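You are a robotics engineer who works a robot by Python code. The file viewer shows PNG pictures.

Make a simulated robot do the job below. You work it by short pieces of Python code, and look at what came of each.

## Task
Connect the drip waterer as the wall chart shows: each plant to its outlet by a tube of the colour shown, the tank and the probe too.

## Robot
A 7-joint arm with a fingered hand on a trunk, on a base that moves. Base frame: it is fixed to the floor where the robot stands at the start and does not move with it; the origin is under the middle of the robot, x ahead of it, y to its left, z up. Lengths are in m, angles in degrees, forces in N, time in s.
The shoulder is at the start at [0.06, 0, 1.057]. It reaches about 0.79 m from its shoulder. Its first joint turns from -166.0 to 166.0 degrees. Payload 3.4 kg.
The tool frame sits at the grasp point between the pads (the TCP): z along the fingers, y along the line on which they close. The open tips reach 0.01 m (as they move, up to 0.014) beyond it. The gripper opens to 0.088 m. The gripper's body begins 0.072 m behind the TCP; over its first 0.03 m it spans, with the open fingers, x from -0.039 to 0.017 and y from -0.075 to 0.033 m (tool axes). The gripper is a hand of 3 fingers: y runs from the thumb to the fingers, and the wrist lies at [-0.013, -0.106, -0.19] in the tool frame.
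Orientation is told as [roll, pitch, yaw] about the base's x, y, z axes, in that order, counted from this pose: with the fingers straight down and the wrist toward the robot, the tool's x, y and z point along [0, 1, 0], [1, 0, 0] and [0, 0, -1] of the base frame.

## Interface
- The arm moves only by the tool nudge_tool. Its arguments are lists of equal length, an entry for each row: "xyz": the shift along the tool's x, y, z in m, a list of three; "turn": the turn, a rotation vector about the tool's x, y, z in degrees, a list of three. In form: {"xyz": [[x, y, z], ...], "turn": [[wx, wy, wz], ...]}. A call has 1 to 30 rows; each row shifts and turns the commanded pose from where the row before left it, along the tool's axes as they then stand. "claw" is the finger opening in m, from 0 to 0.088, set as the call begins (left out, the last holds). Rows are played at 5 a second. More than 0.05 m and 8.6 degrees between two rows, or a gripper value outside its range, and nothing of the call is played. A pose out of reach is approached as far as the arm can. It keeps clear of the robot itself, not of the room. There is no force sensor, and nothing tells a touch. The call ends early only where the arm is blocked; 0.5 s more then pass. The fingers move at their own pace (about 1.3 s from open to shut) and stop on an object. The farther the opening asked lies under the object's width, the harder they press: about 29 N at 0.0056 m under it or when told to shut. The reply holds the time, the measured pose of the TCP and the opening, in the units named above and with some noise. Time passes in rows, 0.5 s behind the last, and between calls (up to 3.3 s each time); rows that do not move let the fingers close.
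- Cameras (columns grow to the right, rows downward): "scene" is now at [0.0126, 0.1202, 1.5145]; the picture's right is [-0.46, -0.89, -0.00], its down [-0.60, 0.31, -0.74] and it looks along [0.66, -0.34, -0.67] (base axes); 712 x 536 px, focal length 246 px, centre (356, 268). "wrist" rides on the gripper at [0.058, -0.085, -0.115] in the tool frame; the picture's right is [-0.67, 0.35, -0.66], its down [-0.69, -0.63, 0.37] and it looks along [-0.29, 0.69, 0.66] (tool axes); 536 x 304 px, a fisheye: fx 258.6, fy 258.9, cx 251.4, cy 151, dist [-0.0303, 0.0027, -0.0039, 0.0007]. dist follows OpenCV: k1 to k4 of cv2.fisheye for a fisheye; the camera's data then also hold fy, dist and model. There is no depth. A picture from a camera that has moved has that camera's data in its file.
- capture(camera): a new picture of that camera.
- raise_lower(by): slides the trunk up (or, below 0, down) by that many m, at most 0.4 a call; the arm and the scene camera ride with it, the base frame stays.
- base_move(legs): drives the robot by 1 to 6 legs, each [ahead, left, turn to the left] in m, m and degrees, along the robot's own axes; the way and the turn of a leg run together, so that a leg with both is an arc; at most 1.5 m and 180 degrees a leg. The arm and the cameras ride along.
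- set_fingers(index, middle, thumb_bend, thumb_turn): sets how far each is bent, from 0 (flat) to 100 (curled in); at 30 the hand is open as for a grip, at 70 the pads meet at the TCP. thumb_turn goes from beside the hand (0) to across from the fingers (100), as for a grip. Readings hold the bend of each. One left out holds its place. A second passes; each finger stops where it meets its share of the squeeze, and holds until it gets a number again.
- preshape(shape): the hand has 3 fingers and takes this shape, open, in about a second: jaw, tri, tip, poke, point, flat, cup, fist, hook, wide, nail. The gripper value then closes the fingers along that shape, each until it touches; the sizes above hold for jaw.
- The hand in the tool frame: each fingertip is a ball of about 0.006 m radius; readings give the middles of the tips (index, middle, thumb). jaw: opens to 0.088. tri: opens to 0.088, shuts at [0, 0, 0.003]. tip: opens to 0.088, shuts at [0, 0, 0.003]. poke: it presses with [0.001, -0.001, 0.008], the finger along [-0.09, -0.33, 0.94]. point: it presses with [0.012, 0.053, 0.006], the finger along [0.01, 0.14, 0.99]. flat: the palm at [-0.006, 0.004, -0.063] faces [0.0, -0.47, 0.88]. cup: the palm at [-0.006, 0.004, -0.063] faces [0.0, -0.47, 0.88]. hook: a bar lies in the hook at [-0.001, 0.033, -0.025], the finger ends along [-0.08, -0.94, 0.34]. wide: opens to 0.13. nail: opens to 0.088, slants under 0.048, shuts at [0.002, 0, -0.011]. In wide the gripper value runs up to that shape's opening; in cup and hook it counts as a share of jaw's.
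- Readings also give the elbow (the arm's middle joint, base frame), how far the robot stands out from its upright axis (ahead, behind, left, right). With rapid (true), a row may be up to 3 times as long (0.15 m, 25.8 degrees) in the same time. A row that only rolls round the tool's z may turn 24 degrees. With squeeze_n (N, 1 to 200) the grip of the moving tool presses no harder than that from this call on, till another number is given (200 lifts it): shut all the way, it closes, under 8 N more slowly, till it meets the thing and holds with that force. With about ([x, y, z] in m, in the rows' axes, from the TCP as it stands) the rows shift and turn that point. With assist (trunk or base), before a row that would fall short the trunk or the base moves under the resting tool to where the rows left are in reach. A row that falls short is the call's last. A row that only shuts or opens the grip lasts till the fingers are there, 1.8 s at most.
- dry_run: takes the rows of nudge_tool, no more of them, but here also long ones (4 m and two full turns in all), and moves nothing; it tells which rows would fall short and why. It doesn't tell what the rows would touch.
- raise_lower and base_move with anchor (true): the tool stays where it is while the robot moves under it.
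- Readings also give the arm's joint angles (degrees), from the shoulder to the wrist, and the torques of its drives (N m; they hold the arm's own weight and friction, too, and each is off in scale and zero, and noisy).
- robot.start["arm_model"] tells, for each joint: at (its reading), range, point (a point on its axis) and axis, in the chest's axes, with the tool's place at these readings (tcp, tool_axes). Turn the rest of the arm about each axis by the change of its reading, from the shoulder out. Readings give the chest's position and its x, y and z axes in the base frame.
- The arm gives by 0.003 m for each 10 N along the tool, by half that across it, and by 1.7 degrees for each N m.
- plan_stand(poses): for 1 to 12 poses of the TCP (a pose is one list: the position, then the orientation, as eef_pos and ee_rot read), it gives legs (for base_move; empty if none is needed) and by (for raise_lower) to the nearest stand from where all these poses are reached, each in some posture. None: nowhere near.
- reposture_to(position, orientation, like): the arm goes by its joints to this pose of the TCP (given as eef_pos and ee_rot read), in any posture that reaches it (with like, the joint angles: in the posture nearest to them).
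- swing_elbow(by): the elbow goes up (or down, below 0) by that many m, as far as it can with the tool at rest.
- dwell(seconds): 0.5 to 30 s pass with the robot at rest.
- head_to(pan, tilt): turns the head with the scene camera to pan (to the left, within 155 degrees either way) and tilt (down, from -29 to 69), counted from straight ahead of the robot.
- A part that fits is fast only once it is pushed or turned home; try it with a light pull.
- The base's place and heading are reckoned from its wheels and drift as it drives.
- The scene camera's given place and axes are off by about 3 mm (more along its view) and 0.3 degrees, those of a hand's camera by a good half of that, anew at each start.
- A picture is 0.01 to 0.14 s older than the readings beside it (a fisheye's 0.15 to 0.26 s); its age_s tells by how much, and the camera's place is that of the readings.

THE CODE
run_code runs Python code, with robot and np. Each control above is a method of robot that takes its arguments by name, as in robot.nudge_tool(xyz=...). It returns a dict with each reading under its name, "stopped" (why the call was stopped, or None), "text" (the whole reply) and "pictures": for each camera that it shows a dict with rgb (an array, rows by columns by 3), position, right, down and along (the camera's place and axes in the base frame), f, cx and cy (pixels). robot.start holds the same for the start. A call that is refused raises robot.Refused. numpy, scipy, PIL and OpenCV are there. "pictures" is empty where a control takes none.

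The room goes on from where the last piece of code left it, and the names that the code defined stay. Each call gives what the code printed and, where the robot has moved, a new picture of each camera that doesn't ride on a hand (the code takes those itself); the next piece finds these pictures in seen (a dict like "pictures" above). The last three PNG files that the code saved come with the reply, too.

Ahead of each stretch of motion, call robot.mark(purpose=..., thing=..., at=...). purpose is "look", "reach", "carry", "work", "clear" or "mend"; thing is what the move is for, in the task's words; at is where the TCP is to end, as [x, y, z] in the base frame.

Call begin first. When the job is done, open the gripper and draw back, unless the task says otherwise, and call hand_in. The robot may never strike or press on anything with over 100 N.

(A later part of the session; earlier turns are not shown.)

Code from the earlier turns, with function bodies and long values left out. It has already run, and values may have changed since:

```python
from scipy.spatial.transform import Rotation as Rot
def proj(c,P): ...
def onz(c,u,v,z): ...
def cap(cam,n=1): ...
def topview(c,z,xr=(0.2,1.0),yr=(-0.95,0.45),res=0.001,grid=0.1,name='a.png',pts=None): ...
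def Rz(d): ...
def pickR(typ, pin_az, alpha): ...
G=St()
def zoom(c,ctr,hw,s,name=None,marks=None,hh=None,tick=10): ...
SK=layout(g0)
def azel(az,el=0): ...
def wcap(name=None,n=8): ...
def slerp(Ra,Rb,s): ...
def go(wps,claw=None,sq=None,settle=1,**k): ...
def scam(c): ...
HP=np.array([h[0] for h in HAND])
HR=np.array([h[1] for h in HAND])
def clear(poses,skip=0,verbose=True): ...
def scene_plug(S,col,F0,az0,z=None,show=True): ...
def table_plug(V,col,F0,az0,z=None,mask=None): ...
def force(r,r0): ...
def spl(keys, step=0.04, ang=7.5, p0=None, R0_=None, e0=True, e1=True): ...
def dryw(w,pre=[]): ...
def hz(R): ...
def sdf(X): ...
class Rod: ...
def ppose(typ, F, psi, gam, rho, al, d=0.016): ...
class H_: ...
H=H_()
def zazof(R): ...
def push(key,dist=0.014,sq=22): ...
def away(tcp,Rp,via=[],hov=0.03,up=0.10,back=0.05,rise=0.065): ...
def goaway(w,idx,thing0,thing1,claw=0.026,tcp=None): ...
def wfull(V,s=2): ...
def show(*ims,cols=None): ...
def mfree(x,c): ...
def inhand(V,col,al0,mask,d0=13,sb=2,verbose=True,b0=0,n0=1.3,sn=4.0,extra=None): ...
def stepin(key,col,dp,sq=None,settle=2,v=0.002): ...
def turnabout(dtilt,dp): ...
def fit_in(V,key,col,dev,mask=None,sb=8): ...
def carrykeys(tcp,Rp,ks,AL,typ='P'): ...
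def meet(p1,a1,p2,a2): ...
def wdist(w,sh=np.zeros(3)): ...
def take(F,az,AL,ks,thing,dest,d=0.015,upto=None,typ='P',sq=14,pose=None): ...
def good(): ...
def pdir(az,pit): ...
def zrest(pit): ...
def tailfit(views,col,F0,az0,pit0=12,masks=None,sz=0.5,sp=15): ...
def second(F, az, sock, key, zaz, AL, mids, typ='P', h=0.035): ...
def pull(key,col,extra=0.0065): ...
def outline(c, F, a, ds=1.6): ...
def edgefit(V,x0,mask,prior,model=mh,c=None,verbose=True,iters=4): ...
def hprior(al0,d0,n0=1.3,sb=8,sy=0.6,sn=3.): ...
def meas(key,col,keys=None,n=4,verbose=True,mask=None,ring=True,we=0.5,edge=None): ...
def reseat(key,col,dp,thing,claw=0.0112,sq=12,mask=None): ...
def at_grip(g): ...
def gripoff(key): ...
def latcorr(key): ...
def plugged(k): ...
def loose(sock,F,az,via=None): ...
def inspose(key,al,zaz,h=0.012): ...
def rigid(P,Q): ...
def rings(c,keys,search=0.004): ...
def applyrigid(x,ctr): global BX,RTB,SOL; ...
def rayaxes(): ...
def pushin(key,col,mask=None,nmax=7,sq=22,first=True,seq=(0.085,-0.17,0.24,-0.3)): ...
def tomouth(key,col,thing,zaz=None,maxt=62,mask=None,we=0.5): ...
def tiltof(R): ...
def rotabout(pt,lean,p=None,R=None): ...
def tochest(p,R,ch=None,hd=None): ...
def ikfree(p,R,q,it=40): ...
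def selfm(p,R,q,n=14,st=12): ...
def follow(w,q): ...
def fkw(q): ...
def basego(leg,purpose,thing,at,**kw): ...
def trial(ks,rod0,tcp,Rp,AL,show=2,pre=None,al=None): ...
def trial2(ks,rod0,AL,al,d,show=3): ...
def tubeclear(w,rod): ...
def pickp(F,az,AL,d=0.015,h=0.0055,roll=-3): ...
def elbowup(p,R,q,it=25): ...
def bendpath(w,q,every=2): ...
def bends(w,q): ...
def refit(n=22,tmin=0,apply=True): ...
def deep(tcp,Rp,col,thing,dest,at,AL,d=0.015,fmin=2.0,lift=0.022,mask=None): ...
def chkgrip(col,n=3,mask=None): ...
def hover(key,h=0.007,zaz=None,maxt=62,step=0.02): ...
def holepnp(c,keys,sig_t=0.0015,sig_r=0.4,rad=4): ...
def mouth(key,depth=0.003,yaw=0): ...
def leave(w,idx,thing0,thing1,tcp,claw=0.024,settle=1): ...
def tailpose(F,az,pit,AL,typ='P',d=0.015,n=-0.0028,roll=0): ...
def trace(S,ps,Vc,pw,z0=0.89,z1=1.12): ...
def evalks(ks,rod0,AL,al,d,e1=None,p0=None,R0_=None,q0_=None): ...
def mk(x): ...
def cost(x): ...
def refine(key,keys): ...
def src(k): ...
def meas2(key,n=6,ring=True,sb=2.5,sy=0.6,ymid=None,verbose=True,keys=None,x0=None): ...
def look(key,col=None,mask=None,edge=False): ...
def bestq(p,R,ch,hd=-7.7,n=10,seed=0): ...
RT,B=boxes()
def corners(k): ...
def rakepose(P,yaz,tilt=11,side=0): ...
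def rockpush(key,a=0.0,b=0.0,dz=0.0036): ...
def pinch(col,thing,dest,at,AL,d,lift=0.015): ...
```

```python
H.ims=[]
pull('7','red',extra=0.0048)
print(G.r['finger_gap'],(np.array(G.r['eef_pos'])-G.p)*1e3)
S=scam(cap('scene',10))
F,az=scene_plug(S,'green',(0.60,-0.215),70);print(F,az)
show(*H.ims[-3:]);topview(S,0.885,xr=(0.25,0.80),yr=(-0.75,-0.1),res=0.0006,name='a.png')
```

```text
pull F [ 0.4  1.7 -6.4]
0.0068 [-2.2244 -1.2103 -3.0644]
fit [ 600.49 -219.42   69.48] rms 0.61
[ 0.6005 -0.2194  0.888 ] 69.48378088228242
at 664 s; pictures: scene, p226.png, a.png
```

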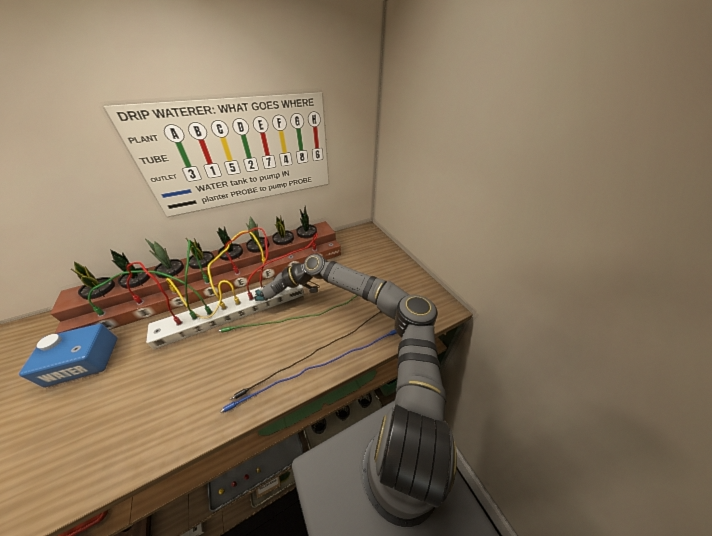

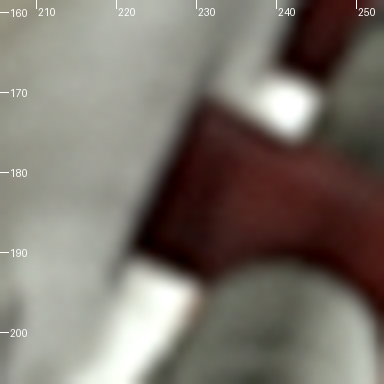

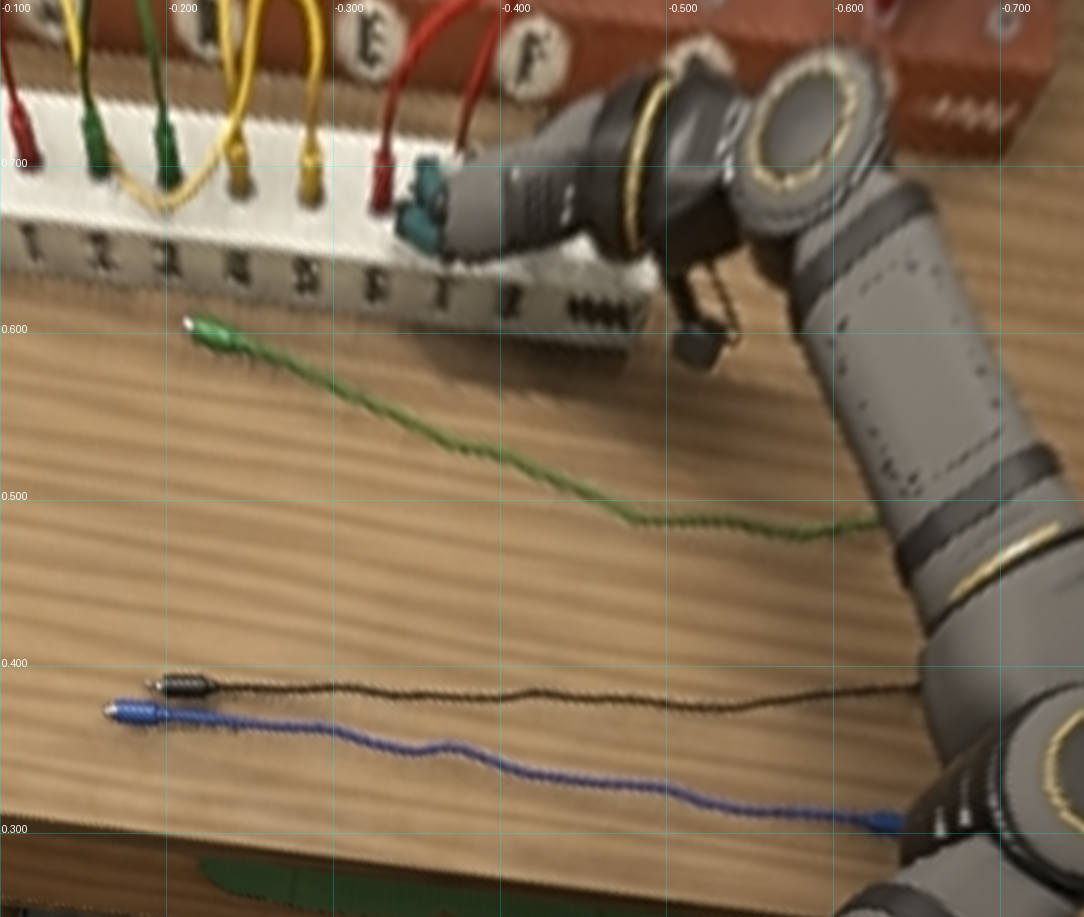

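```python
plugged('7')
Rk=Rz(0)@pickR('P',78,60)
Q_=Rot.from_rotvec(azel(78)*np.radians(3)).as_matrix()
if (Q_@Rk)[2,1]>0:Q_=Q_.T
Rk=Q_@Rk;print(Rk.round(2))
IT=np.array([0.001,0.0485,0.0021])
Pi=np.array([0.600,-0.262,0.8895]);p_r=Pi-Rk@IT;print(p_r,'thumb',p_r+Rk@np.array([0.0005,-0.05,0.001]))
b=hz(G.R)
w,idx=spl([(G.p-b*0.02+[0,0,.016],None,2),(G.p-b*0.06+[0,0,.045],slerp(G.R,Rk,0.07)),(np.array([0.54,-0.335,0.99]),slerp(G.R,Rk,0.5)),(p_r+[-0.004,0,0.05],Rk,1.1)])
print(len(w),idx,wdist(w).round(2));clear(w);Qw=follow(w,G.r['joint angles']);print(Qw.round(0)[::2]);dryw(w+[(p_r,Rk)])
print(np.array([x[0]+x[1]@IT for x in w]).round(3)[4:])
```

```text
[[ 0.21  0.98  0.06]
 [ 0.84 -0.21  0.5 ]
 [ 0.5  -0.05 -0.86]]
[ 0.5523 -0.2538  0.8934] thumb [ 0.5036 -0.2425  0.8954]
23 [2, 4, 12, 23] [0.48 0.47 0.44 0.42 0.4  0.38 0.37 0.36 0.35 0.34 0.34 0.34 0.34 0.35 0.35 0.35 0.35 0.36 0.36 0.37 0.37 0.38 0.39]
clearance mm (row, ball): {'pump': (11, 0, 3), 'plug6': (7, 0, 2), 'plug7': (-4, 0, 0)}
[[  47.   93.   90.   80.  -38.   42. -133.]
 [  59.   87.   91.   95.  -36.   37. -121.]
 [  65.   81.   89.  106.  -33.   26. -106.]
 [  68.   72.   87.  114.  -28.   14.  -90.]
 [  68.   61.   85.  119.  -19.    4.  -76.]
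 [  65.   50.   83.  122.   -9.   -1.  -65.]
 [  61.   42.   80.  121.    1.   -3.  -56.]
 [  54.   34.   74.  120.   11.   -3.  -47.]
 [  44.   27.   65.  118.   22.   -3.  -38.]
 [  27.   22.   49.  116.   33.   -1.  -30.]
 [   1.   20.   23.  113.   42.    3.  -19.]
 [ -17.   21.    5.  110.   43.    7.   -5.]]
24 rows (every 1): every row is in reach

[[ 0.572 -0.333  0.993]
 [ 0.567 -0.329  0.998]
 [ 0.565 -0.324  1.002]
 [ 0.563 -0.319  1.006]
 [ 0.564 -0.314  1.008]
 [ 0.565 -0.309  1.01 ]
 [ 0.567 -0.305  1.01 ]
 [ 0.57  -0.301  1.01 ]
 [ 0.574 -0.297  1.008]
 [ 0.577 -0.293  1.005]
 [ 0.58  -0.29   1.001]
 [ 0.583 -0.287  0.996]
 [ 0.585 -0.283  0.99 ]
 [ 0.588 -0.28   0.983]
 [ 0.59  -0.276  0.975]
 [ 0.592 -0.273  0.966]
 [ 0.594 -0.269  0.956]
 [ 0.595 -0.264  0.945]
 [ 0.596 -0.262  0.94 ]]
at 664 s; pictures: scene
```

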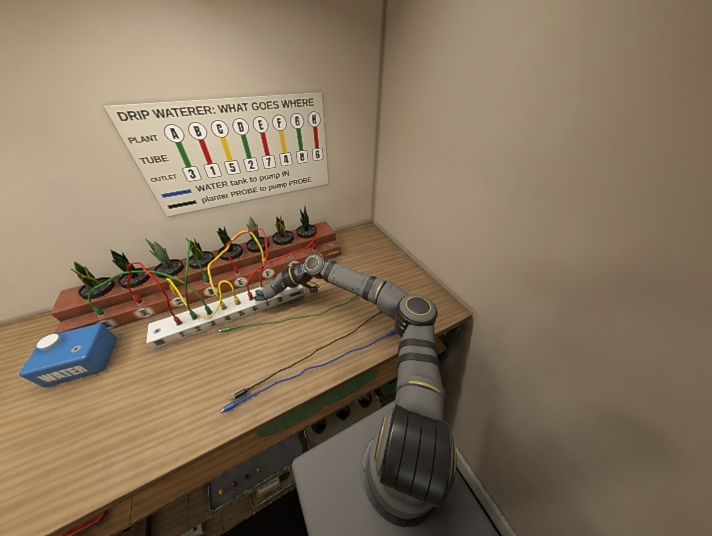

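```python
Rk=Q_@pickR('P',78,72);p_r=Pi-Rk@IT
Rm=Rot.from_rotvec([0,-np.radians(12),0]).as_matrix()@pickR('P',145,88)
w,idx=spl([(G.p-b*0.02+[0,0,.016],None,2),(G.p-b*0.06+[0,0,.045],slerp(G.R,Rm,0.14)),(np.array([0.54,-0.335,0.985]),Rm),(p_r+[-0.004,0,0.05],Rk,1.1)])
print(len(w),idx,wdist(w).round(2));clear(w);Qw=follow(w,G.r['joint angles']);print(Qw.round(0)[::2]);d=dryw(w+[(p_r,Rk)])
if Qw[:,5].min()>8 and 'every row' in d['text']:
    robot.mark(purpose='clear',thing='red plug in outlet 7',at=w[idx[1]-1][0].tolist())
    go([(G.p,None)]+w[:idx[1]+1],claw=0.024,sq=8,settle=0,ang=8.5,quiet=True);H.Vrel=wcap(None,2)
    robot.mark(purpose='reach',thing='green tube for plant G, whose plug lies close to the pump',at=p_r.tolist())
    go(w[idx[1]+1:],claw=0.088,ang=8.5)
    V=wcap()
    fa=np.array([RT@np.array([B['pump'][0][0],y,0.882]) for y in np.linspace(-0.25,-0.08,8)])
    show(zoom(V,(268,152),268,3,hh=152,tick=50,marks=[(proj(V,fa),(0,255,255)),(proj(V,Pi),(255,255,0)),(proj(V,F),(255,0,255))]))
    show(wfull(H.Vrel,1))
```

```text
23 [2, 4, 12, 23] [0.48 0.47 0.44 0.42 0.41 0.41 0.4  0.4  0.4  0.41 0.41 0.41 0.41 0.41 0.41 0.41 0.41 0.41 0.41 0.41 0.41 0.41 0.41]
clearance mm (row, ball): {'pump': (11, 0, 3), 'plug6': (8, 0, 2), 'plug7': (-4, 0, 0)}
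[[  47.   93.   90.   80.  -38.   42. -133.]
 [  58.   84.   91.   95.  -36.   38. -119.]
 [  62.   73.   88.  103.  -33.   31. -100.]
 [  61.   61.   85.  106.  -28.   28.  -82.]
 [  57.   51.   81.  105.  -23.   28.  -66.]
 [  51.   43.   75.  103.  -18.   29.  -52.]
 [  46.   38.   70.  103.  -14.   28.  -39.]
 [  39.   33.   63.  102.  -12.   26.  -26.]
 [  30.   29.   54.  103.  -10.   23.  -11.]
 [  17.   25.   41.  104.  -11.   20.    8.]
 [  -2.   22.   24.  105.  -16.   17.   33.]
 [ -19.   23.    8.  104.  -23.   17.   56.]]
24 rows (every 1): every row is in reach

t 671.4 cmd [ 0.5484 -0.2535  0.9437] dev mm [-1.5  0.4  1.6] deg [0.  0.1 0.2] gap 0.0805 q [-18  23   9 104 -24  17  56] elb [ 0.19 -0.4   1.28] tq [-0.42, -8.99, 0.37, -5.78, -0.16, -0.4, 0.07] chest z 1.0579
at 672 s; pictures: scene, p227.png, p228.png
```

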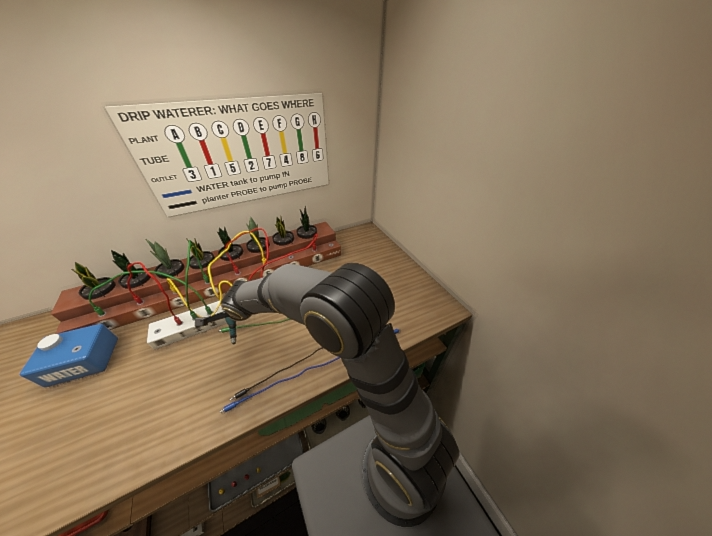

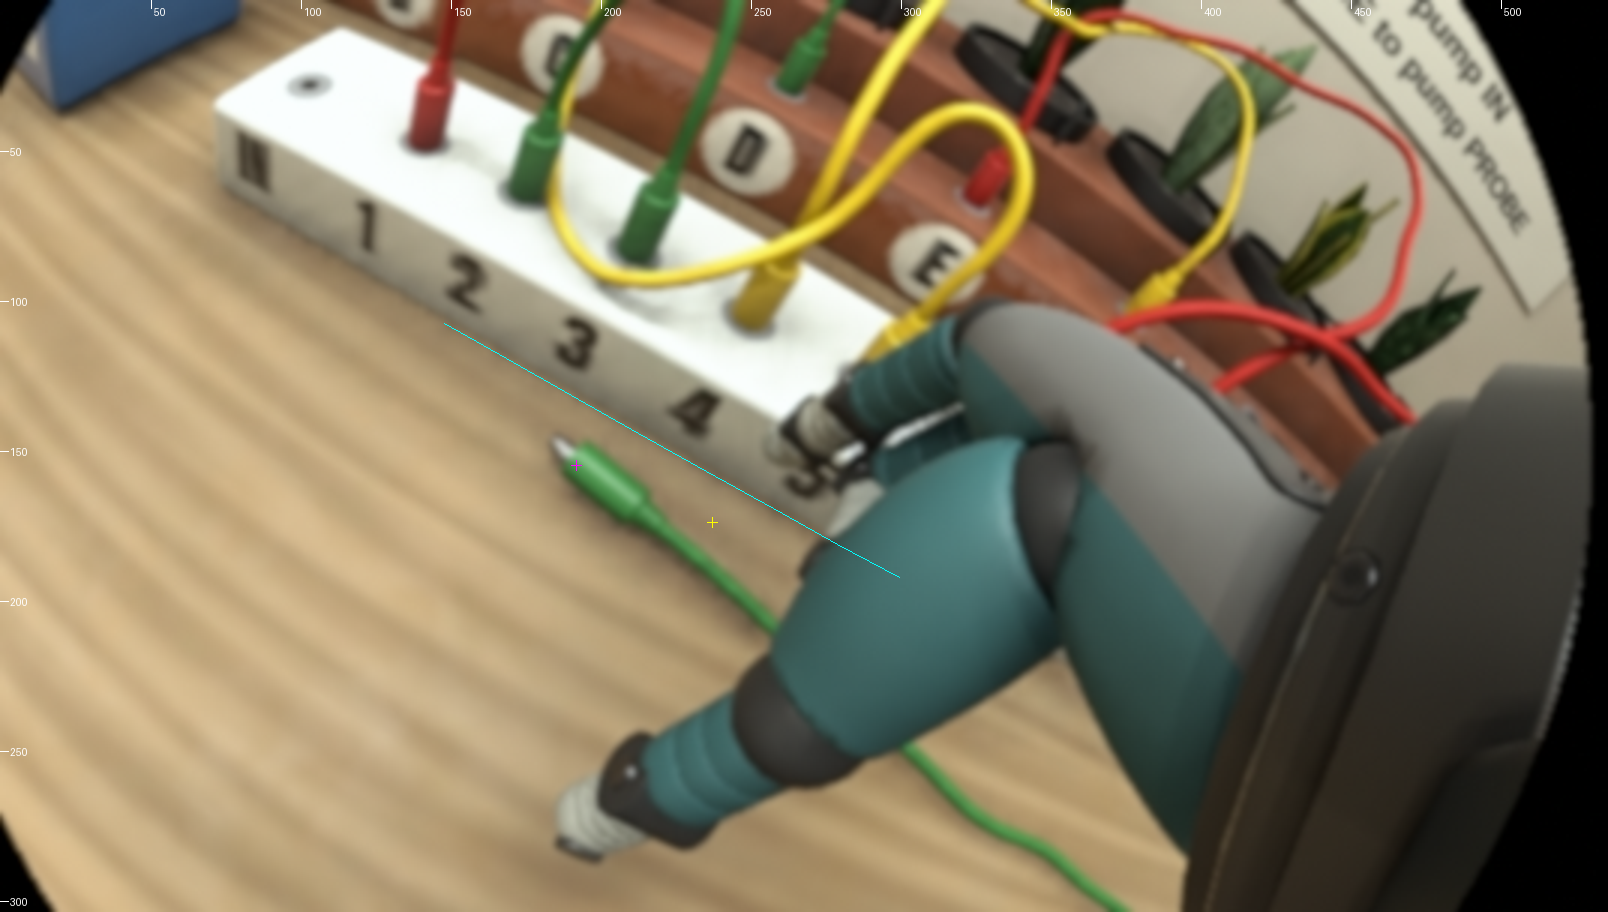

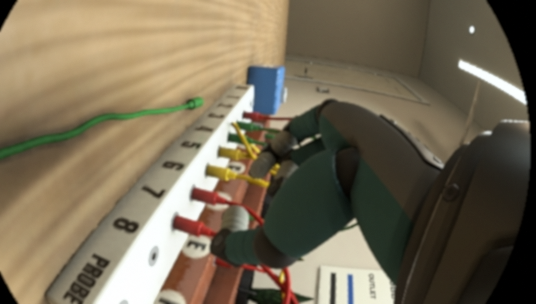

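```python
print(onz(V,193,154,0.888),onz(V,228,183,0.885))
k0=np.array([0.602,-0.260,0.8892])-Rk@IT;k1=np.array([0.553,-0.252,0.8892])-Rk@IT
r0=G.r
w,_=spl([(k0+[0,0,0.012],Rk),(k0,Rk,4)],step=0.03)
r=go(w,settle=0,quiet=True);print(force(r,r0)[0].round(1))
robot.mark(purpose='work',thing='green tube for plant G: draw its plug away from the pump',at=k1.tolist())
w,_=spl([(k1,Rk)],step=0.016)
r=go(w,settle=0,ang=8.5)
V=wcap(None,4)
show(zoom(V,(268,152),268,2,hh=152,tick=50))
```

```text
[ 0.6018 -0.2203  0.888 ] [ 0.5904 -0.2576  0.885 ]
[ 1.3  0.6 -1.6]
t 676.5 cmd [ 0.5054 -0.2435  0.8934] dev mm [-2.6 -0.8  0.4] deg [-0.   0.  -0.2] gap 0.0805 q [-40  23 -11 116 -30   6  70] elb [ 0.17 -0.37  1.29] tq [0.08, -8.75, -0.1, -5.17, -0.02, -0.24, 0.01] chest z 1.0579
at 677 s; pictures: scene, p229.png
```

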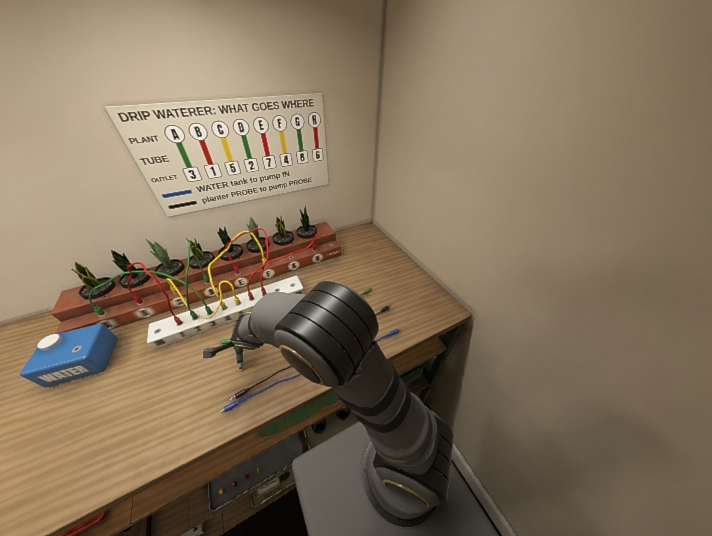

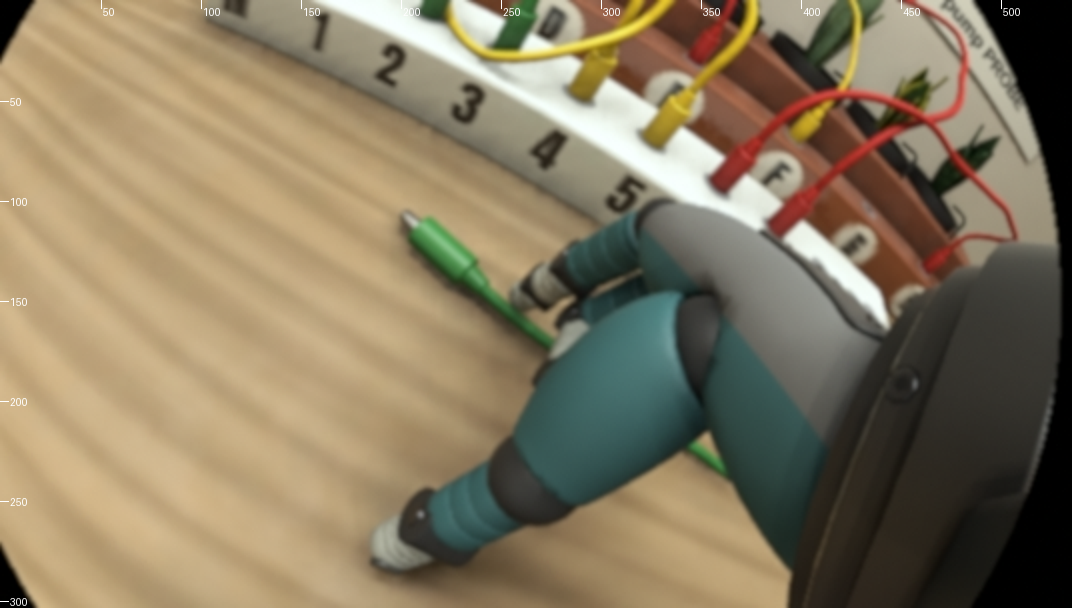

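```python
V=wcap(None,6)
F0=onz(V,209,114,0.888);F1_=onz(V,232,134,0.888);az0=np.degrees(np.arctan2(*(F0-F1_)[1::-1]));print(F0,az0)
F,az,im=table_plug(V,'green',F0,az0,mask=np.zeros((304,536),bool));print(F,az)
AL=60
tcp,Rp=pickp(F,az,AL,d=0.016,h=0.0026,roll=-3)
w,idx=spl([(G.p+[0.006,0,0.022],None,1.5),(tcp+[-0.004,0,0.04],Rp,1.2)])
Qw=follow(w+[(tcp,Rp)],G.r['joint angles']);print(Qw.round(0));clear(w+[(tcp,Rp)])
rodG=Rod([F,F-azel(az)*0.05,(0.53,-0.36,0.885),(0.487,-0.48,0.885),(0.48,-0.58,0.885),(0.493,-0.675,0.888)],L=0.48,Lg=0.14);print(rodG.len0)
for i in range(3):rodG.step((F,azel(az)),None)
ksG=[((.545,-.18,.99),74,-22,30),((.53,-.19,1.11),68,-24,72),((.51,-.27,1.225),52,-14,92),((.49,-.38,1.305),36,4,101),((.50,-.47,1.275),28,28,108),((.56,-.51,1.15),24,50,116),((.65,-.515,1.02),24,76,124),((.715,-.512,.985),24,86,127),(SK['G']+[-.004,0,.036],24,87,127)]
w2,idx2,rod2=trial(ksG,rodG,tcp,Rp,AL,show=4);clear(w2)
Q=follow(w2,Qw[-1]);print(Q.round(0)[::2])
show(im)
```

```text
[ 0.562  -0.2094  0.888 ] 67.37140288817804
fit [ 561.79 -209.56   65.95] rms 0.66
[ 0.5618 -0.2096  0.888 ] 65.94957802028442
[[-35.  21.  -7. 115. -29.   8.  68.]
 [-33.  21.  -5. 113. -28.   9.  67.]
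 [-36.  24.  -8. 111. -27.   7.  72.]
 [-43.  27. -15. 109. -25.   4.  80.]
 [-46.  28. -19. 108. -23.   2.  83.]
 [-49.  36. -22. 107. -22.  -4.  86.]]
clearance mm (row, ball): {'table': (-6, 5, 3)}
0.48018147520687215
* 2 [ 0.56 -0.22  0.91] wd 0.39 tail [ 0.485 -0.675  0.888] 270 2 My 3 |M| 4
  3 [ 0.56 -0.21  0.92] wd 0.37 tail [ 0.484 -0.667  0.888] 268 2 My 3 |M| 4
* 7 [ 0.55 -0.19  0.98] wd 0.33 tail [ 0.483 -0.634  0.888] 265 2 My 3 |M| 3
  11 [ 0.54 -0.2   1.06] wd 0.34 tail [ 0.485 -0.609  0.888] 267 2 My 4 |M| 5
* 13 [ 0.53 -0.2   1.11] wd 0.36 tail [ 0.486 -0.594  0.888] 269 -3 My 3 |M| 7
  15 [ 0.52 -0.24  1.17] wd 0.35 tail [ 0.485 -0.589  0.888] 274 -16 My 3 |M| 9
* 17 [ 0.51 -0.29  1.23] wd 0.33 tail [ 0.484 -0.581  0.888] 281 -34 My 2 |M| 12
  19 [ 0.49 -0.35  1.29] wd 0.31 tail [ 0.459 -0.53   0.888] 295 -63 My 0 |M| 16
* 21 [ 0.49 -0.41  1.31] wd 0.29 tail [ 0.385 -0.471  0.894] 227 -89 My -4 |M| 19
  23 [ 0.49 -0.46  1.3 ] wd 0.28 tail [ 0.364 -0.515  0.899] 163 -88 My -6 |M| 21
* 24 [ 0.5  -0.48  1.28] wd 0.28 tail [ 0.36  -0.536  0.897] 176 -88 My -7 |M| 21
  27 [ 0.55 -0.52  1.18] wd 0.30 tail [ 0.359 -0.548  0.887] 70 -71 My -6 |M| 14
* 28 [ 0.57 -0.52  1.15] wd 0.32 tail [ 0.358 -0.548  0.887] 80 -65 My -5 |M| 13
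  31 [ 0.64 -0.52  1.05] wd 0.38 tail [ 0.356 -0.548  0.887] 123 -41 My -3 |M| 13
* 32 [ 0.67 -0.52  1.03] wd 0.42 tail [ 0.355 -0.548  0.887] 137 -35 My -5 |M| 14
* 34 [ 0.74 -0.51  0.99] wd 0.50 tail [ 0.353 -0.549  0.888] 176 -25 My -13 |M| 18
* 35 [ 0.76 -0.51  0.98] wd 0.51 tail [ 0.356 -0.549  0.888] 183 -20 My -16 |M| 20
end [ 0.359 -0.549  0.888] 183 -20
clearance mm (row, ball): {'table': (0, 0, 3)}
[[ -48.   35.  -22.  107.  -23.   -3.   85.]
 [ -52.   31.  -25.  109.  -23.   -3.   86.]
 [ -76.   37.  -49.  118.   -6.  -23.   83.]
 [ -87.   45.  -56.  123.   12.  -41.   79.]
 [ -94.   50.  -61.  124.   26.  -49.   72.]
 [-100.   58.  -64.  123.   48.  -54.   60.]
 [-104.   63.  -66.  119.   66.  -58.   44.]
 [-106.   64.  -71.  117.   74.  -62.   29.]
 [-108.   63.  -80.  121.   73.  -64.   18.]
 [-111.   61.  -93.  127.   63.  -61.   11.]
 [-112.   60. -109.  132.   43.  -54.    8.]
 [-108.   56. -116.  136.   21.  -55.   12.]
 [-101.   50. -120.  136.   -2.  -59.   13.]
 [ -87.   45. -109.  134.  -11.  -66.    7.]
 [ -70.   45.  -92.  128.  -15.  -70.   -0.]
 [ -56.   51.  -80.  118.  -23.  -68.    0.]
 [ -45.   59.  -74.  101.  -32.  -62.    6.]
 [ -33.   69.  -69.   74.  -42.  -52.   19.]]
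at 679 s; pictures: p230.png
```

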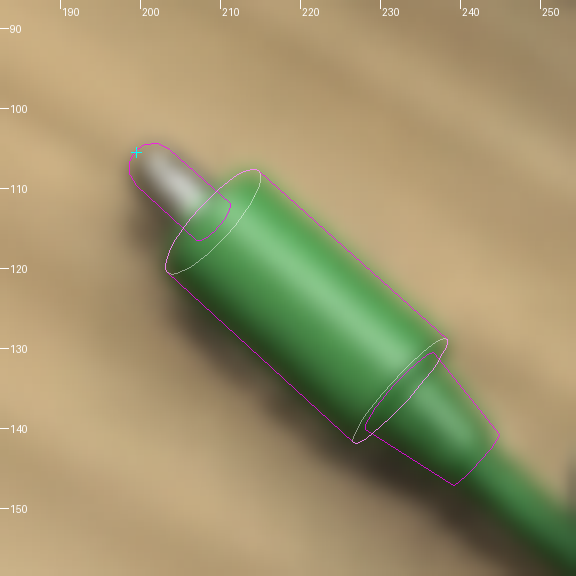

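```python
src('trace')
S=scam(cap('scene',8))
show(zoom(S,(280,260),50,8,hh=42),zoom(V,(440,80),90,4,hh=80),cols=2)
```

```text
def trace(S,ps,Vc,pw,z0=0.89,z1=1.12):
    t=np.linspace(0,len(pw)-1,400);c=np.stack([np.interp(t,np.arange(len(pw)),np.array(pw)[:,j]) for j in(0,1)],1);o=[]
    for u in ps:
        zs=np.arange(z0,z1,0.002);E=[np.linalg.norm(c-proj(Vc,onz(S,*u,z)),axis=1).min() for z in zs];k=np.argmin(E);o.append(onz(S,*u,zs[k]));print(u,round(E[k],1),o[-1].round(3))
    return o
at 681 s; pictures: p231.png
```

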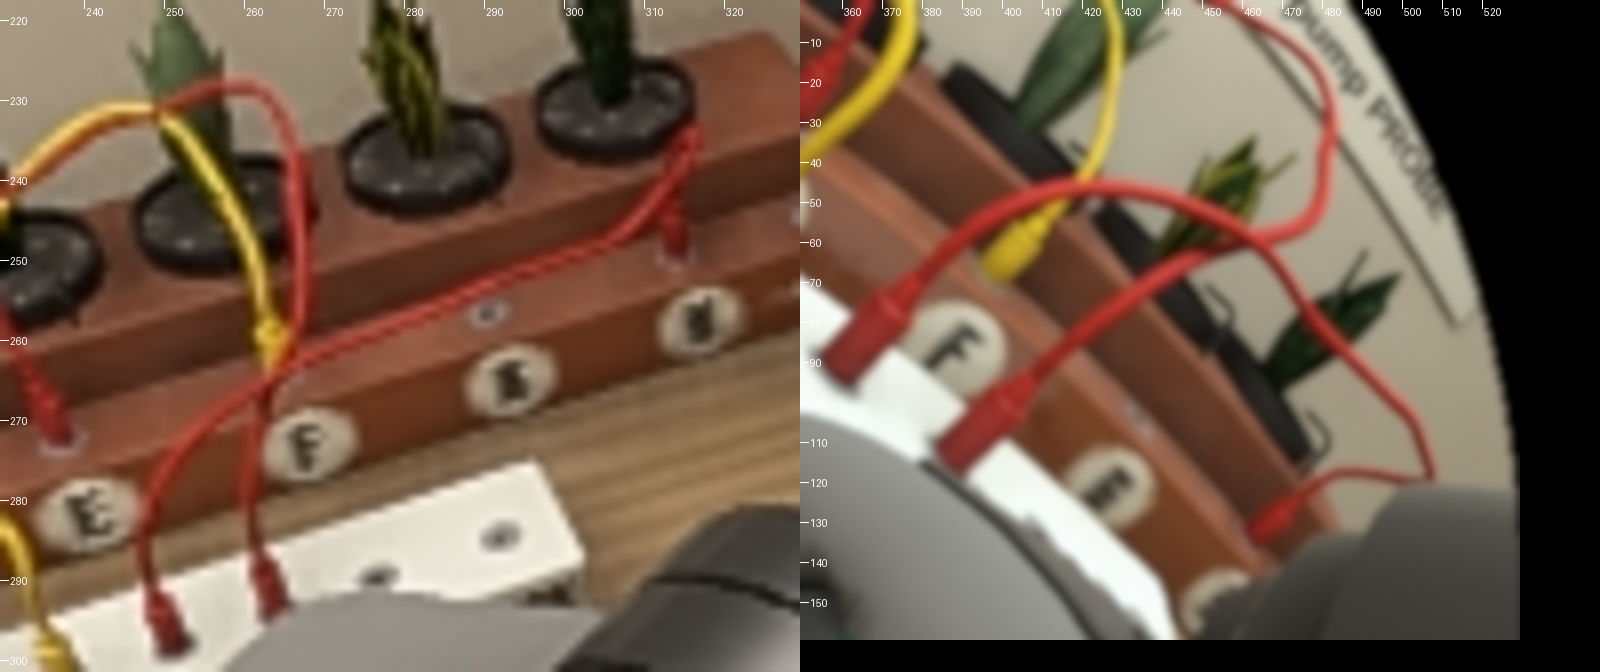

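```python
ps=[(247.5,284),(250,275),(256,268.5),(263,264.5),(272,260.5),(281,257.5),(290,253.5),(298,250.5),(306,247.5),(311,241.5),(316,235)]
pw=[(377,70),(390,57),(405,49),(422,46),(440,49),(455,55),(466,63),(475,75),(485,86),(495,97),(503,105),(508,118)]
AH=np.array(trace(S,ps,V,pw,z1=1.15))
ps2=[(261,283),(261,272),(263,265),(266.5,258),(267,248),(266,238),(263,230),(257,228.5)]
pw2=[(407,94),(420,81),(435,70),(448,63),(463,60),(475,56),(480,48),(481,35),(481,22),(474,11),(463,4),(452,0)]
AE=np.array(trace(S,ps2,V,pw2,z1=1.2))
```

```text
(247.5, 284) 0.2 [ 0.65  -0.334  0.974]
(250, 275) 1.9 [ 0.676 -0.351  0.982]
(256, 268.5) 0.1 [ 0.738 -0.382  0.948]
(263, 264.5) 0.1 [ 0.654 -0.395  1.02 ]
(272, 260.5) 0.1 [ 0.654 -0.424  1.022]
(281, 257.5) 0.6 [ 0.646 -0.451  1.026]
(290, 253.5) 0.1 [ 0.644 -0.481  1.03 ]
(298, 250.5) 0.5 [ 0.644 -0.508  1.03 ]
(306, 247.5) 6.2 [ 0.654 -0.54   1.022]
(311, 241.5) 5.5 [ 0.672 -0.568  1.024]
(316, 235) 4.3 [ 0.694 -0.599  1.026]
(261, 283) 0.3 [ 0.642 -0.37   0.964]
(261, 272) 0.2 [ 0.648 -0.382  1.   ]
(263, 265) 0.2 [ 0.641 -0.393  1.028]
(266.5, 258) 0.1 [ 0.659 -0.411  1.034]
(267, 248) 0.7 [ 0.679 -0.425  1.054]
(266, 238) 0.3 [ 0.708 -0.436  1.07 ]
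(263, 230) 0.2 [ 0.735 -0.439  1.084]
(257, 228.5) 0.4 [ 0.754 -0.427  1.084]
at 681 s; pictures: none, as the robot has not moved
```

```python
ksG=[((.55,-.18,.99),70,-22,30),((.54,-.19,1.11),66,-24,72),((.525,-.27,1.225),52,-14,92),((.515,-.38,1.305),36,4,101),((.525,-.465,1.275),28,26,108),((.555,-.505,1.14),26,42,114),((.62,-.515,1.0),26,60,120),((.69,-.515,.972),25,76,123),(SK['G']+[-.004,0,.032],24,87,125)]
w2,idx2,rod2=trial(ksG,rodG,tcp,Rp,AL,show=4);clear(w2)
Q=follow(w2,Qw[-1]);print(Q.round(0)[::4],zazof(w2[-1][1]))
dryw(w2,pre=w+[(tcp,Rp)])
# nearest approach of the hand to the red arch
A_=AH[[0,3,4,5,6,7,8,9,10]];A_=np.concatenate([np.linspace(A_[i],A_[i+1],6) for i in range(len(A_)-1)])
for i,x in enumerate(w2[-12:]):
    P=x[0]+HP@x[1].T;D=np.linalg.norm(P[:,None]-A_[None],axis=2)-HR[:,None];j,k=np.unravel_index(D.argmin(),D.shape);print(x[0].round(3),'gap %.0f ball %d'%(D.min()*1e3,j),'arch above ball by %.0f'%((A_[k][2]-P[j][2])*1e3))
```

```text
* 2 [ 0.56 -0.22  0.91] wd 0.39 tail [ 0.485 -0.675  0.888] 270 2 My 3 |M| 4
  3 [ 0.56 -0.21  0.92] wd 0.37 tail [ 0.484 -0.667  0.888] 268 2 My 3 |M| 4
* 7 [ 0.55 -0.19  0.98] wd 0.34 tail [ 0.483 -0.633  0.888] 265 2 My 3 |M| 3
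  11 [ 0.55 -0.2   1.07] wd 0.36 tail [ 0.485 -0.607  0.888] 266 2 My 4 |M| 5
* 13 [ 0.54 -0.21  1.11] wd 0.37 tail [ 0.485 -0.591  0.888] 268 -4 My 3 |M| 7
  15 [ 0.53 -0.24  1.18] wd 0.36 tail [ 0.485 -0.588  0.888] 272 -18 My 3 |M| 10
* 17 [ 0.52 -0.3   1.24] wd 0.34 tail [ 0.483 -0.578  0.888] 279 -39 My 2 |M| 12
  19 [ 0.51 -0.36  1.3 ] wd 0.32 tail [ 0.456 -0.513  0.888] 290 -72 My -1 |M| 16
* 21 [ 0.51 -0.42  1.31] wd 0.31 tail [ 0.403 -0.478  0.896] 176 -89 My -5 |M| 19
  23 [ 0.52 -0.47  1.29] wd 0.30 tail [ 0.387 -0.523  0.896] 169 -88 My -7 |M| 21
* 24 [ 0.52 -0.49  1.27] wd 0.30 tail [ 0.385 -0.537  0.888] 131 -87 My -7 |M| 21
* 27 [ 0.55 -0.51  1.15] wd 0.30 tail [ 0.384 -0.537  0.887] 61 -50 My -4 |M| 12
* 31 [ 0.63 -0.52  1.01] wd 0.37 tail [ 0.381 -0.535  0.887] 107 -8 My 2 |M| 13
* 33 [ 0.7  -0.52  0.99] wd 0.44 tail [ 0.377 -0.535  0.887] 132 -12 My -2 |M| 15
* 35 [ 0.76 -0.51  0.98] wd 0.51 tail [ 0.374 -0.535  0.887] 167 -22 My -10 |M| 16
end [ 0.371 -0.536  0.887] 175 -24
clearance mm (row, ball): {'table': (0, 0, 3), 'upper': (18, 35, 2)}
[[ -48.   35.  -22.  107.  -23.   -3.   85.]
 [ -79.   39.  -52.  117.   -4.  -22.   85.]
 [ -99.   59.  -66.  122.   34.  -42.   75.]
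 [-107.   76.  -74.  115.   77.  -47.   43.]
 [-106.   76.  -87.  118.   79.  -52.   20.]
 [-101.   71. -109.  128.   41.  -46.   21.]
 [ -86.   62. -112.  132.    3.  -61.   25.]
 [ -64.   69.  -87.  129.    6.  -80.   16.]
 [ -49.   81.  -80.  105.   -5.  -72.   14.]] -29.64191223993138
36 rows (every 2): every row is in reach

[ 0.525 -0.487  1.27 ] gap 241 ball 16 arch above ball by -126
[ 0.533 -0.5    1.234] gap 212 ball 3 arch above ball by -180
[ 0.543 -0.509  1.189] gap 174 ball 3 arch above ball by -137
[ 0.555 -0.515  1.149] gap 139 ball 3 arch above ball by -98
[ 0.568 -0.518  1.109] gap 108 ball 3 arch above ball by -61
[ 0.585 -0.52   1.069] gap 71 ball 0 arch above ball by -45
[ 0.604 -0.521  1.034] gap 35 ball 2 arch above ball by -17
[ 0.627 -0.522  1.011] gap 10 ball 2 arch above ball by 7
[ 0.66  -0.521  0.996] gap 0 ball 7 arch above ball by 6
[ 0.697 -0.52   0.986] gap -6 ball 11 arch above ball by -4
[ 0.735 -0.516  0.978] gap -20 ball 13 arch above ball by -2
[ 0.755 -0.514  0.976] gap -26 ball 13 arch above ball by -6
at 683 s; pictures: scene
```

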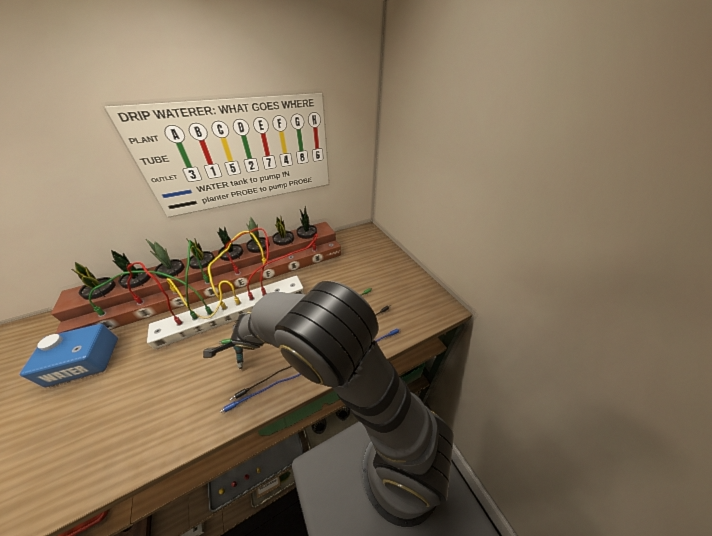

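```python
robot.mark(purpose='reach',thing='green tube for plant G, first plug',at=tcp.tolist())
r=go(w[:1],settle=0,ang=8.5,quiet=True) if False else None
w,idx=spl([(G.p+[0.004,0,0.022],None,1.6),(tcp+[-0.003,0,0.04],Rp,1.5)])
r=go(w,claw=0.024,sq=8,ang=8.5)
V=wcap()
F,az,im=table_plug(V,'green',F,az);print(F,az)
show(wfull(V),im,cols=1)
```

```text
t 685.1 cmd [ 0.5544 -0.2204  0.9143] dev mm [-2.   1.   0.1] deg [-0.1  0.  -0.3] gap 0.0236 q [-47  28 -19 108 -22   3  82] elb [ 0.18 -0.34  1.27] tq [-0.45, -9.2, -1.28, -5.16, 0.0, -0.4, 0.04] chest z 1.0579
fit [ 567.92 -211.27   69.56] rms 0.75
[ 0.5679 -0.2113  0.888 ] 69.56262549100649
at 685 s; pictures: scene, p232.png
```

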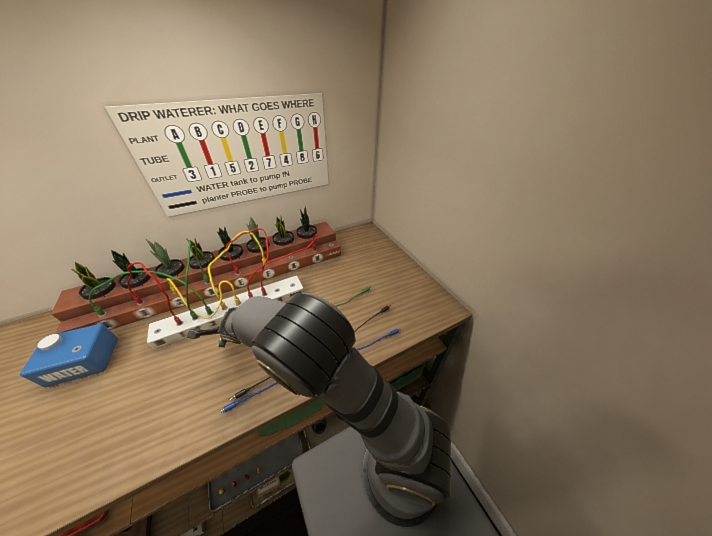

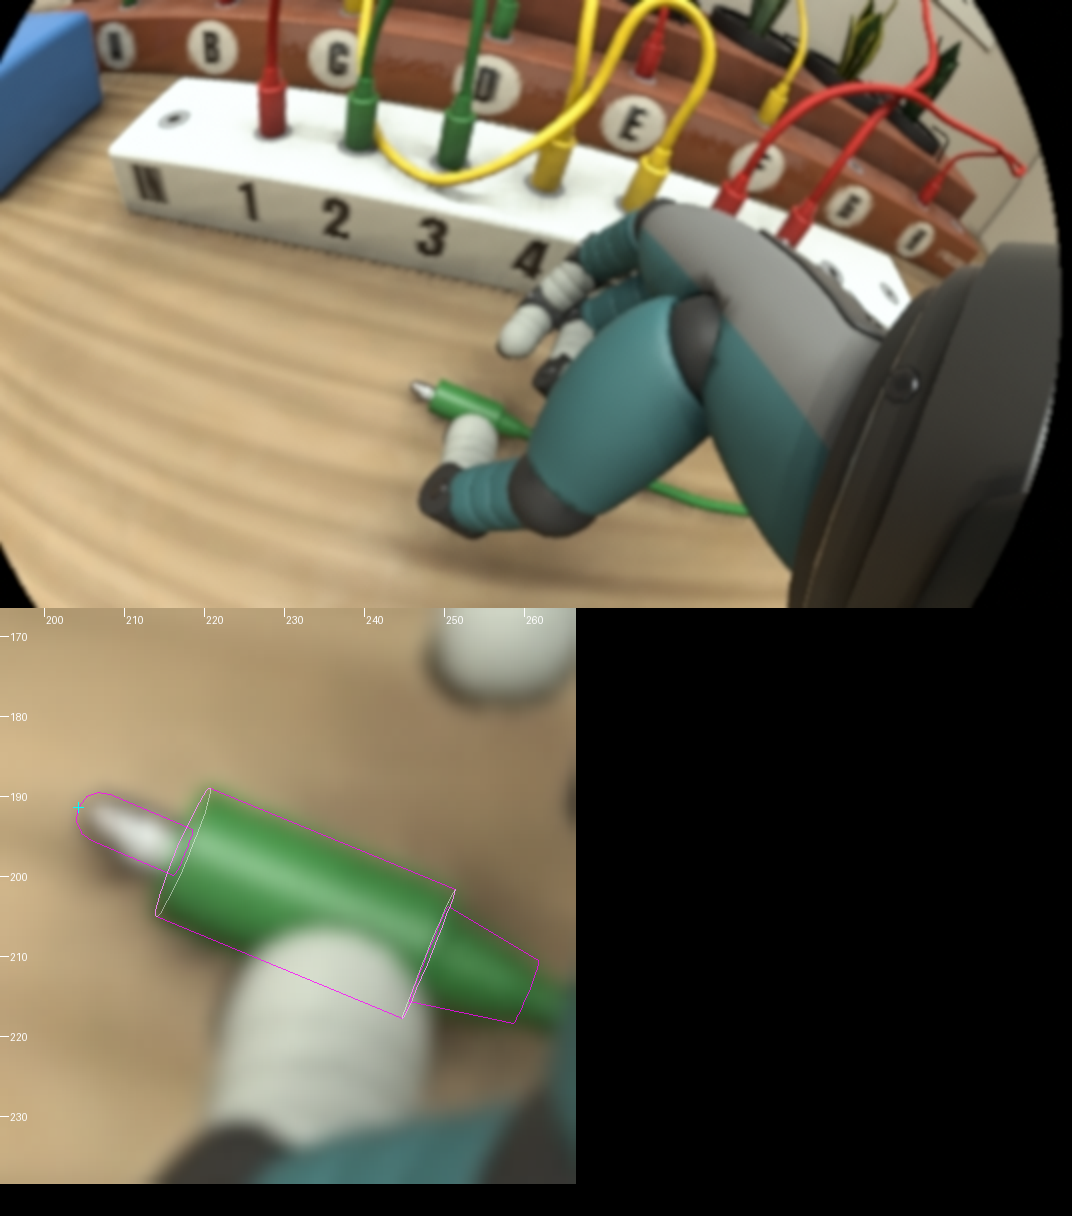

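```python
tcp,Rp=pickp(F,az,AL,d=0.0162,h=0.0026,roll=-3);clear([(tcp+Rp[:,1]*0.006,Rp)])
ims=deep(tcp,Rp,'green',"green tube for plant G, first plug",'socket G',SK['G']+[0,0,0.02],AL,d=0.015,fmin=2.0,lift=0.015)
print(G.r['finger_gap'],G.r['fingertips'],H.al,H.d,H.n)
show(*ims)
```

```text
clearance mm (row, ball): {'table': (-6, 0, 3), 'pump': (11, 0, 4)}
F [ 2.4  0.1 -0.2] dev [-0.9 -0.5  2.7]
F [ 4.6 -0.4  2.8] dev [-1.4  0.2  2.6]
t 688.9 gap 0.0109 tips [[0.0027, 0.008, -0.0119], [-0.0077, -0.0031, -0.0427], [0.0022, -0.0134, -0.0123]] bend [75.0, 95.0, 50.0, 100.0] dev [-1.5  0.1  1.7] tq [-0.24, -8.89, 0.1, -3.54, -0.07, -0.15, 0.01]
t 690.2 cmd [ 0.5642 -0.2226  0.8879] dev mm [-0.6  0.4  0.2] deg [-0.  -0.1 -0.1] gap 0.0087 q [-38  33 -12 106 -24  -2  78] elb [ 0.21 -0.35  1.26] tq [-0.53, -10.6, -0.71, -5.48, 0.13, -0.35, 0.04] chest z 1.0578
fit [  2.55  -2.31 -11.69  62.54  -1.49  15.6 ] rms 0.96
n -0.8 pin tip [25.3 -3.   0.1]
0.0087 [[0.0028, 0.0074, -0.0107], [-0.0073, -0.0019, -0.0466], [0.0022, -0.0134, -0.0123]] 62.53903594201141 15.600531727333644 -0.7769325185351192
at 690 s; pictures: scene, p233.png
```

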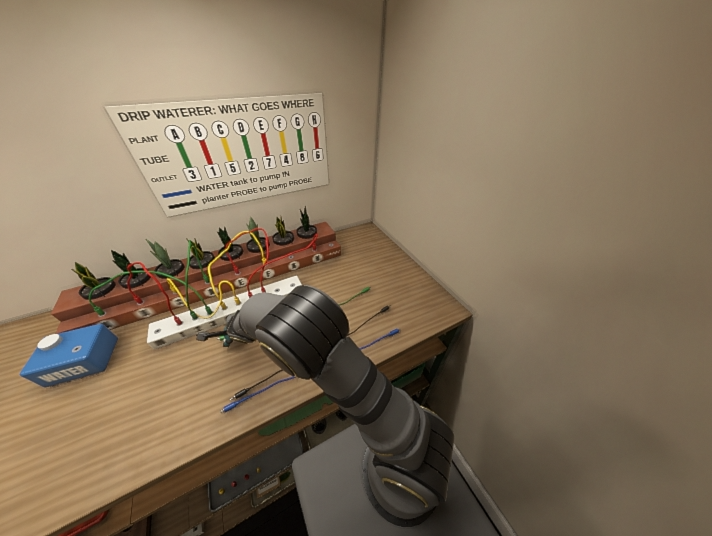

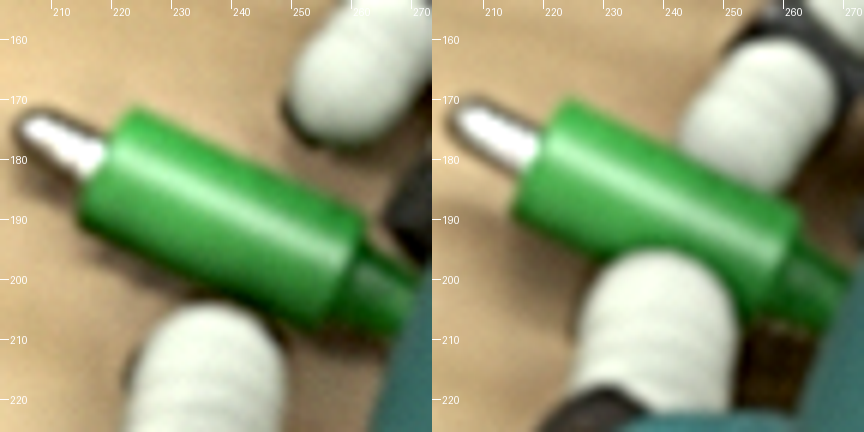

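```python
ksG=[((.555,-.18,.99),72,-22,30),((.54,-.19,1.11),66,-24,72),((.525,-.27,1.225),52,-14,92),((.515,-.38,1.305),36,4,101),((.525,-.465,1.275),28,26,108),((.55,-.505,1.12),26,44,114),((.605,-.52,.975),26,62,120),((.68,-.52,.958),25,78,123),(SK['G']+[-.004,0,.030],24,87,125)]
w2,idx2=spl([ppose('P',k[0],*k[1:4],61,d=0.0155) for k in ksG]);print(len(w2),idx2,wdist(w2).round(2).min());dryw(w2);clear(w2)
Q=follow(w2,G.r['joint angles']);print(Q.round(0)[::3])
for i,x in enumerate(w2[-8:]):
    P=x[0]+HP@x[1].T;D=np.linalg.norm(P[:,None]-A_[None],axis=2)-HR[:,None];j,k=np.unravel_index(D.argmin(),D.shape);print(x[0].round(3),'gap %.0f ball %d'%(D.min()*1e3,j),'arch above ball by %.0f'%((A_[k][2]-P[j][2])*1e3),'low',(P[:,2]-HR).min().round(3))
```

```text
35 [6, 12, 16, 20, 23, 27, 31, 33, 35] 0.29
35 rows (every 2): every row is in reach

clearance mm (row, ball): {'table': (14, 0, 3), 'upper': (16, 34, 2)}
[[ -45.   33.  -19.  108.  -21.   -8.   80.]
 [ -74.   38.  -44.  119.    9.  -35.   70.]
 [ -86.   43.  -52.  121.   31.  -49.   59.]
 [ -94.   51.  -56.  117.   58.  -62.   41.]
 [ -98.   53.  -62.  114.   69.  -71.   22.]
 [-103.   49.  -78.  120.   62.  -73.    7.]
 [-111.   44. -103.  127.   41.  -63.   -5.]
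 [-104.   41. -113.  131.   11.  -60.   -2.]
 [ -85.   34.  -99.  134.   -3.  -71.   -7.]
 [ -55.   45.  -70.  130.   -4.  -83.  -11.]
 [ -43.   60.  -62.  115.  -10.  -78.  -10.]
 [ -33.   68.  -64.   78.  -37.  -50.   10.]]
[ 0.564 -0.52   1.074] gap 91 ball 0 arch above ball by -50 low 0.964
[ 0.579 -0.524  1.031] gap 59 ball 2 arch above ball by -16 low 0.929
[ 0.596 -0.526  0.999] gap 42 ball 2 arch above ball by 18 low 0.906
[ 0.62  -0.526  0.983] gap 30 ball 7 arch above ball by 19 low 0.903
[ 0.657 -0.525  0.974] gap 19 ball 9 arch above ball by 17 low 0.912
[ 0.697 -0.524  0.971] gap -5 ball 11 arch above ball by 9 low 0.926
[ 0.735 -0.518  0.972] gap -21 ball 13 arch above ball by 3 low 0.941
[ 0.755 -0.514  0.974] gap -28 ball 13 arch above ball by -2 low 0.948
at 690 s; pictures: scene
```

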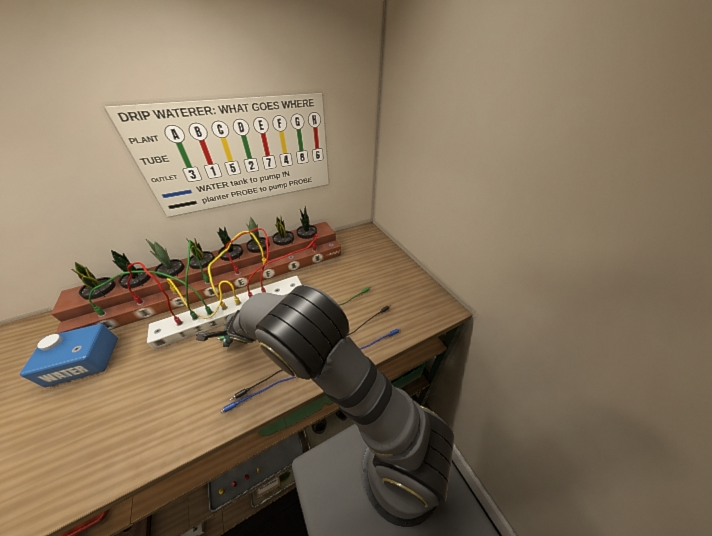

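```python
ksG=[((.555,-.18,.99),72,-22,30),((.54,-.19,1.11),66,-24,72),((.525,-.27,1.225),52,-14,92),((.515,-.38,1.305),36,4,101),((.525,-.465,1.275),28,28,108),((.555,-.505,1.12),26,50,114),((.61,-.52,.978),26,70,120),((.68,-.52,.958),25,81,123),(SK['G']+[-.004,0,.030],24,87,125)]
w2,idx2=spl([ppose('P',k[0],*k[1:4],61,d=0.0155) for k in ksG]);d=dryw(w2);clear(w2)
print(min((x[0]+HP@x[1].T)[:,2].min() for x in w2[10:]))
r=go(w2,claw=0.0,sq=22,ang=8.5)
im=chkgrip('green');print(G.r['fingertips'])
S=scam(cap('scene',6))
show(im,wfull(H.V,2),cols=1);show(zoom(S,(320,290),90,6,hh=70))
```

```text
35 rows (every 2): every row is in reach

clearance mm (row, ball): {'table': (14, 0, 3), 'upper': (16, 34, 2)}
0.9400214858665376
t 698.9 cmd [ 0.7554 -0.5144  0.9738] dev mm [-3.6 -1.1 -0.9] deg [ 0.2 -0.2 -0.1] gap 0.006 q [-31  71 -66  70 -41 -47  18] elb [ 0.3  -0.36  1.13] tq [0.04, -12.16, -5.34, -3.31, 0.81, -0.11, 0.0] chest z 1.0578
al 64.5 be 1.0 d 16.0 n 1.8 gap 0.006
[[0.0048, 0.0074, -0.0102], [-0.0067, -0.0024, -0.0499], [0.002, -0.011, -0.0121]]
at 700 s; pictures: scene, p234.png, p235.png
```

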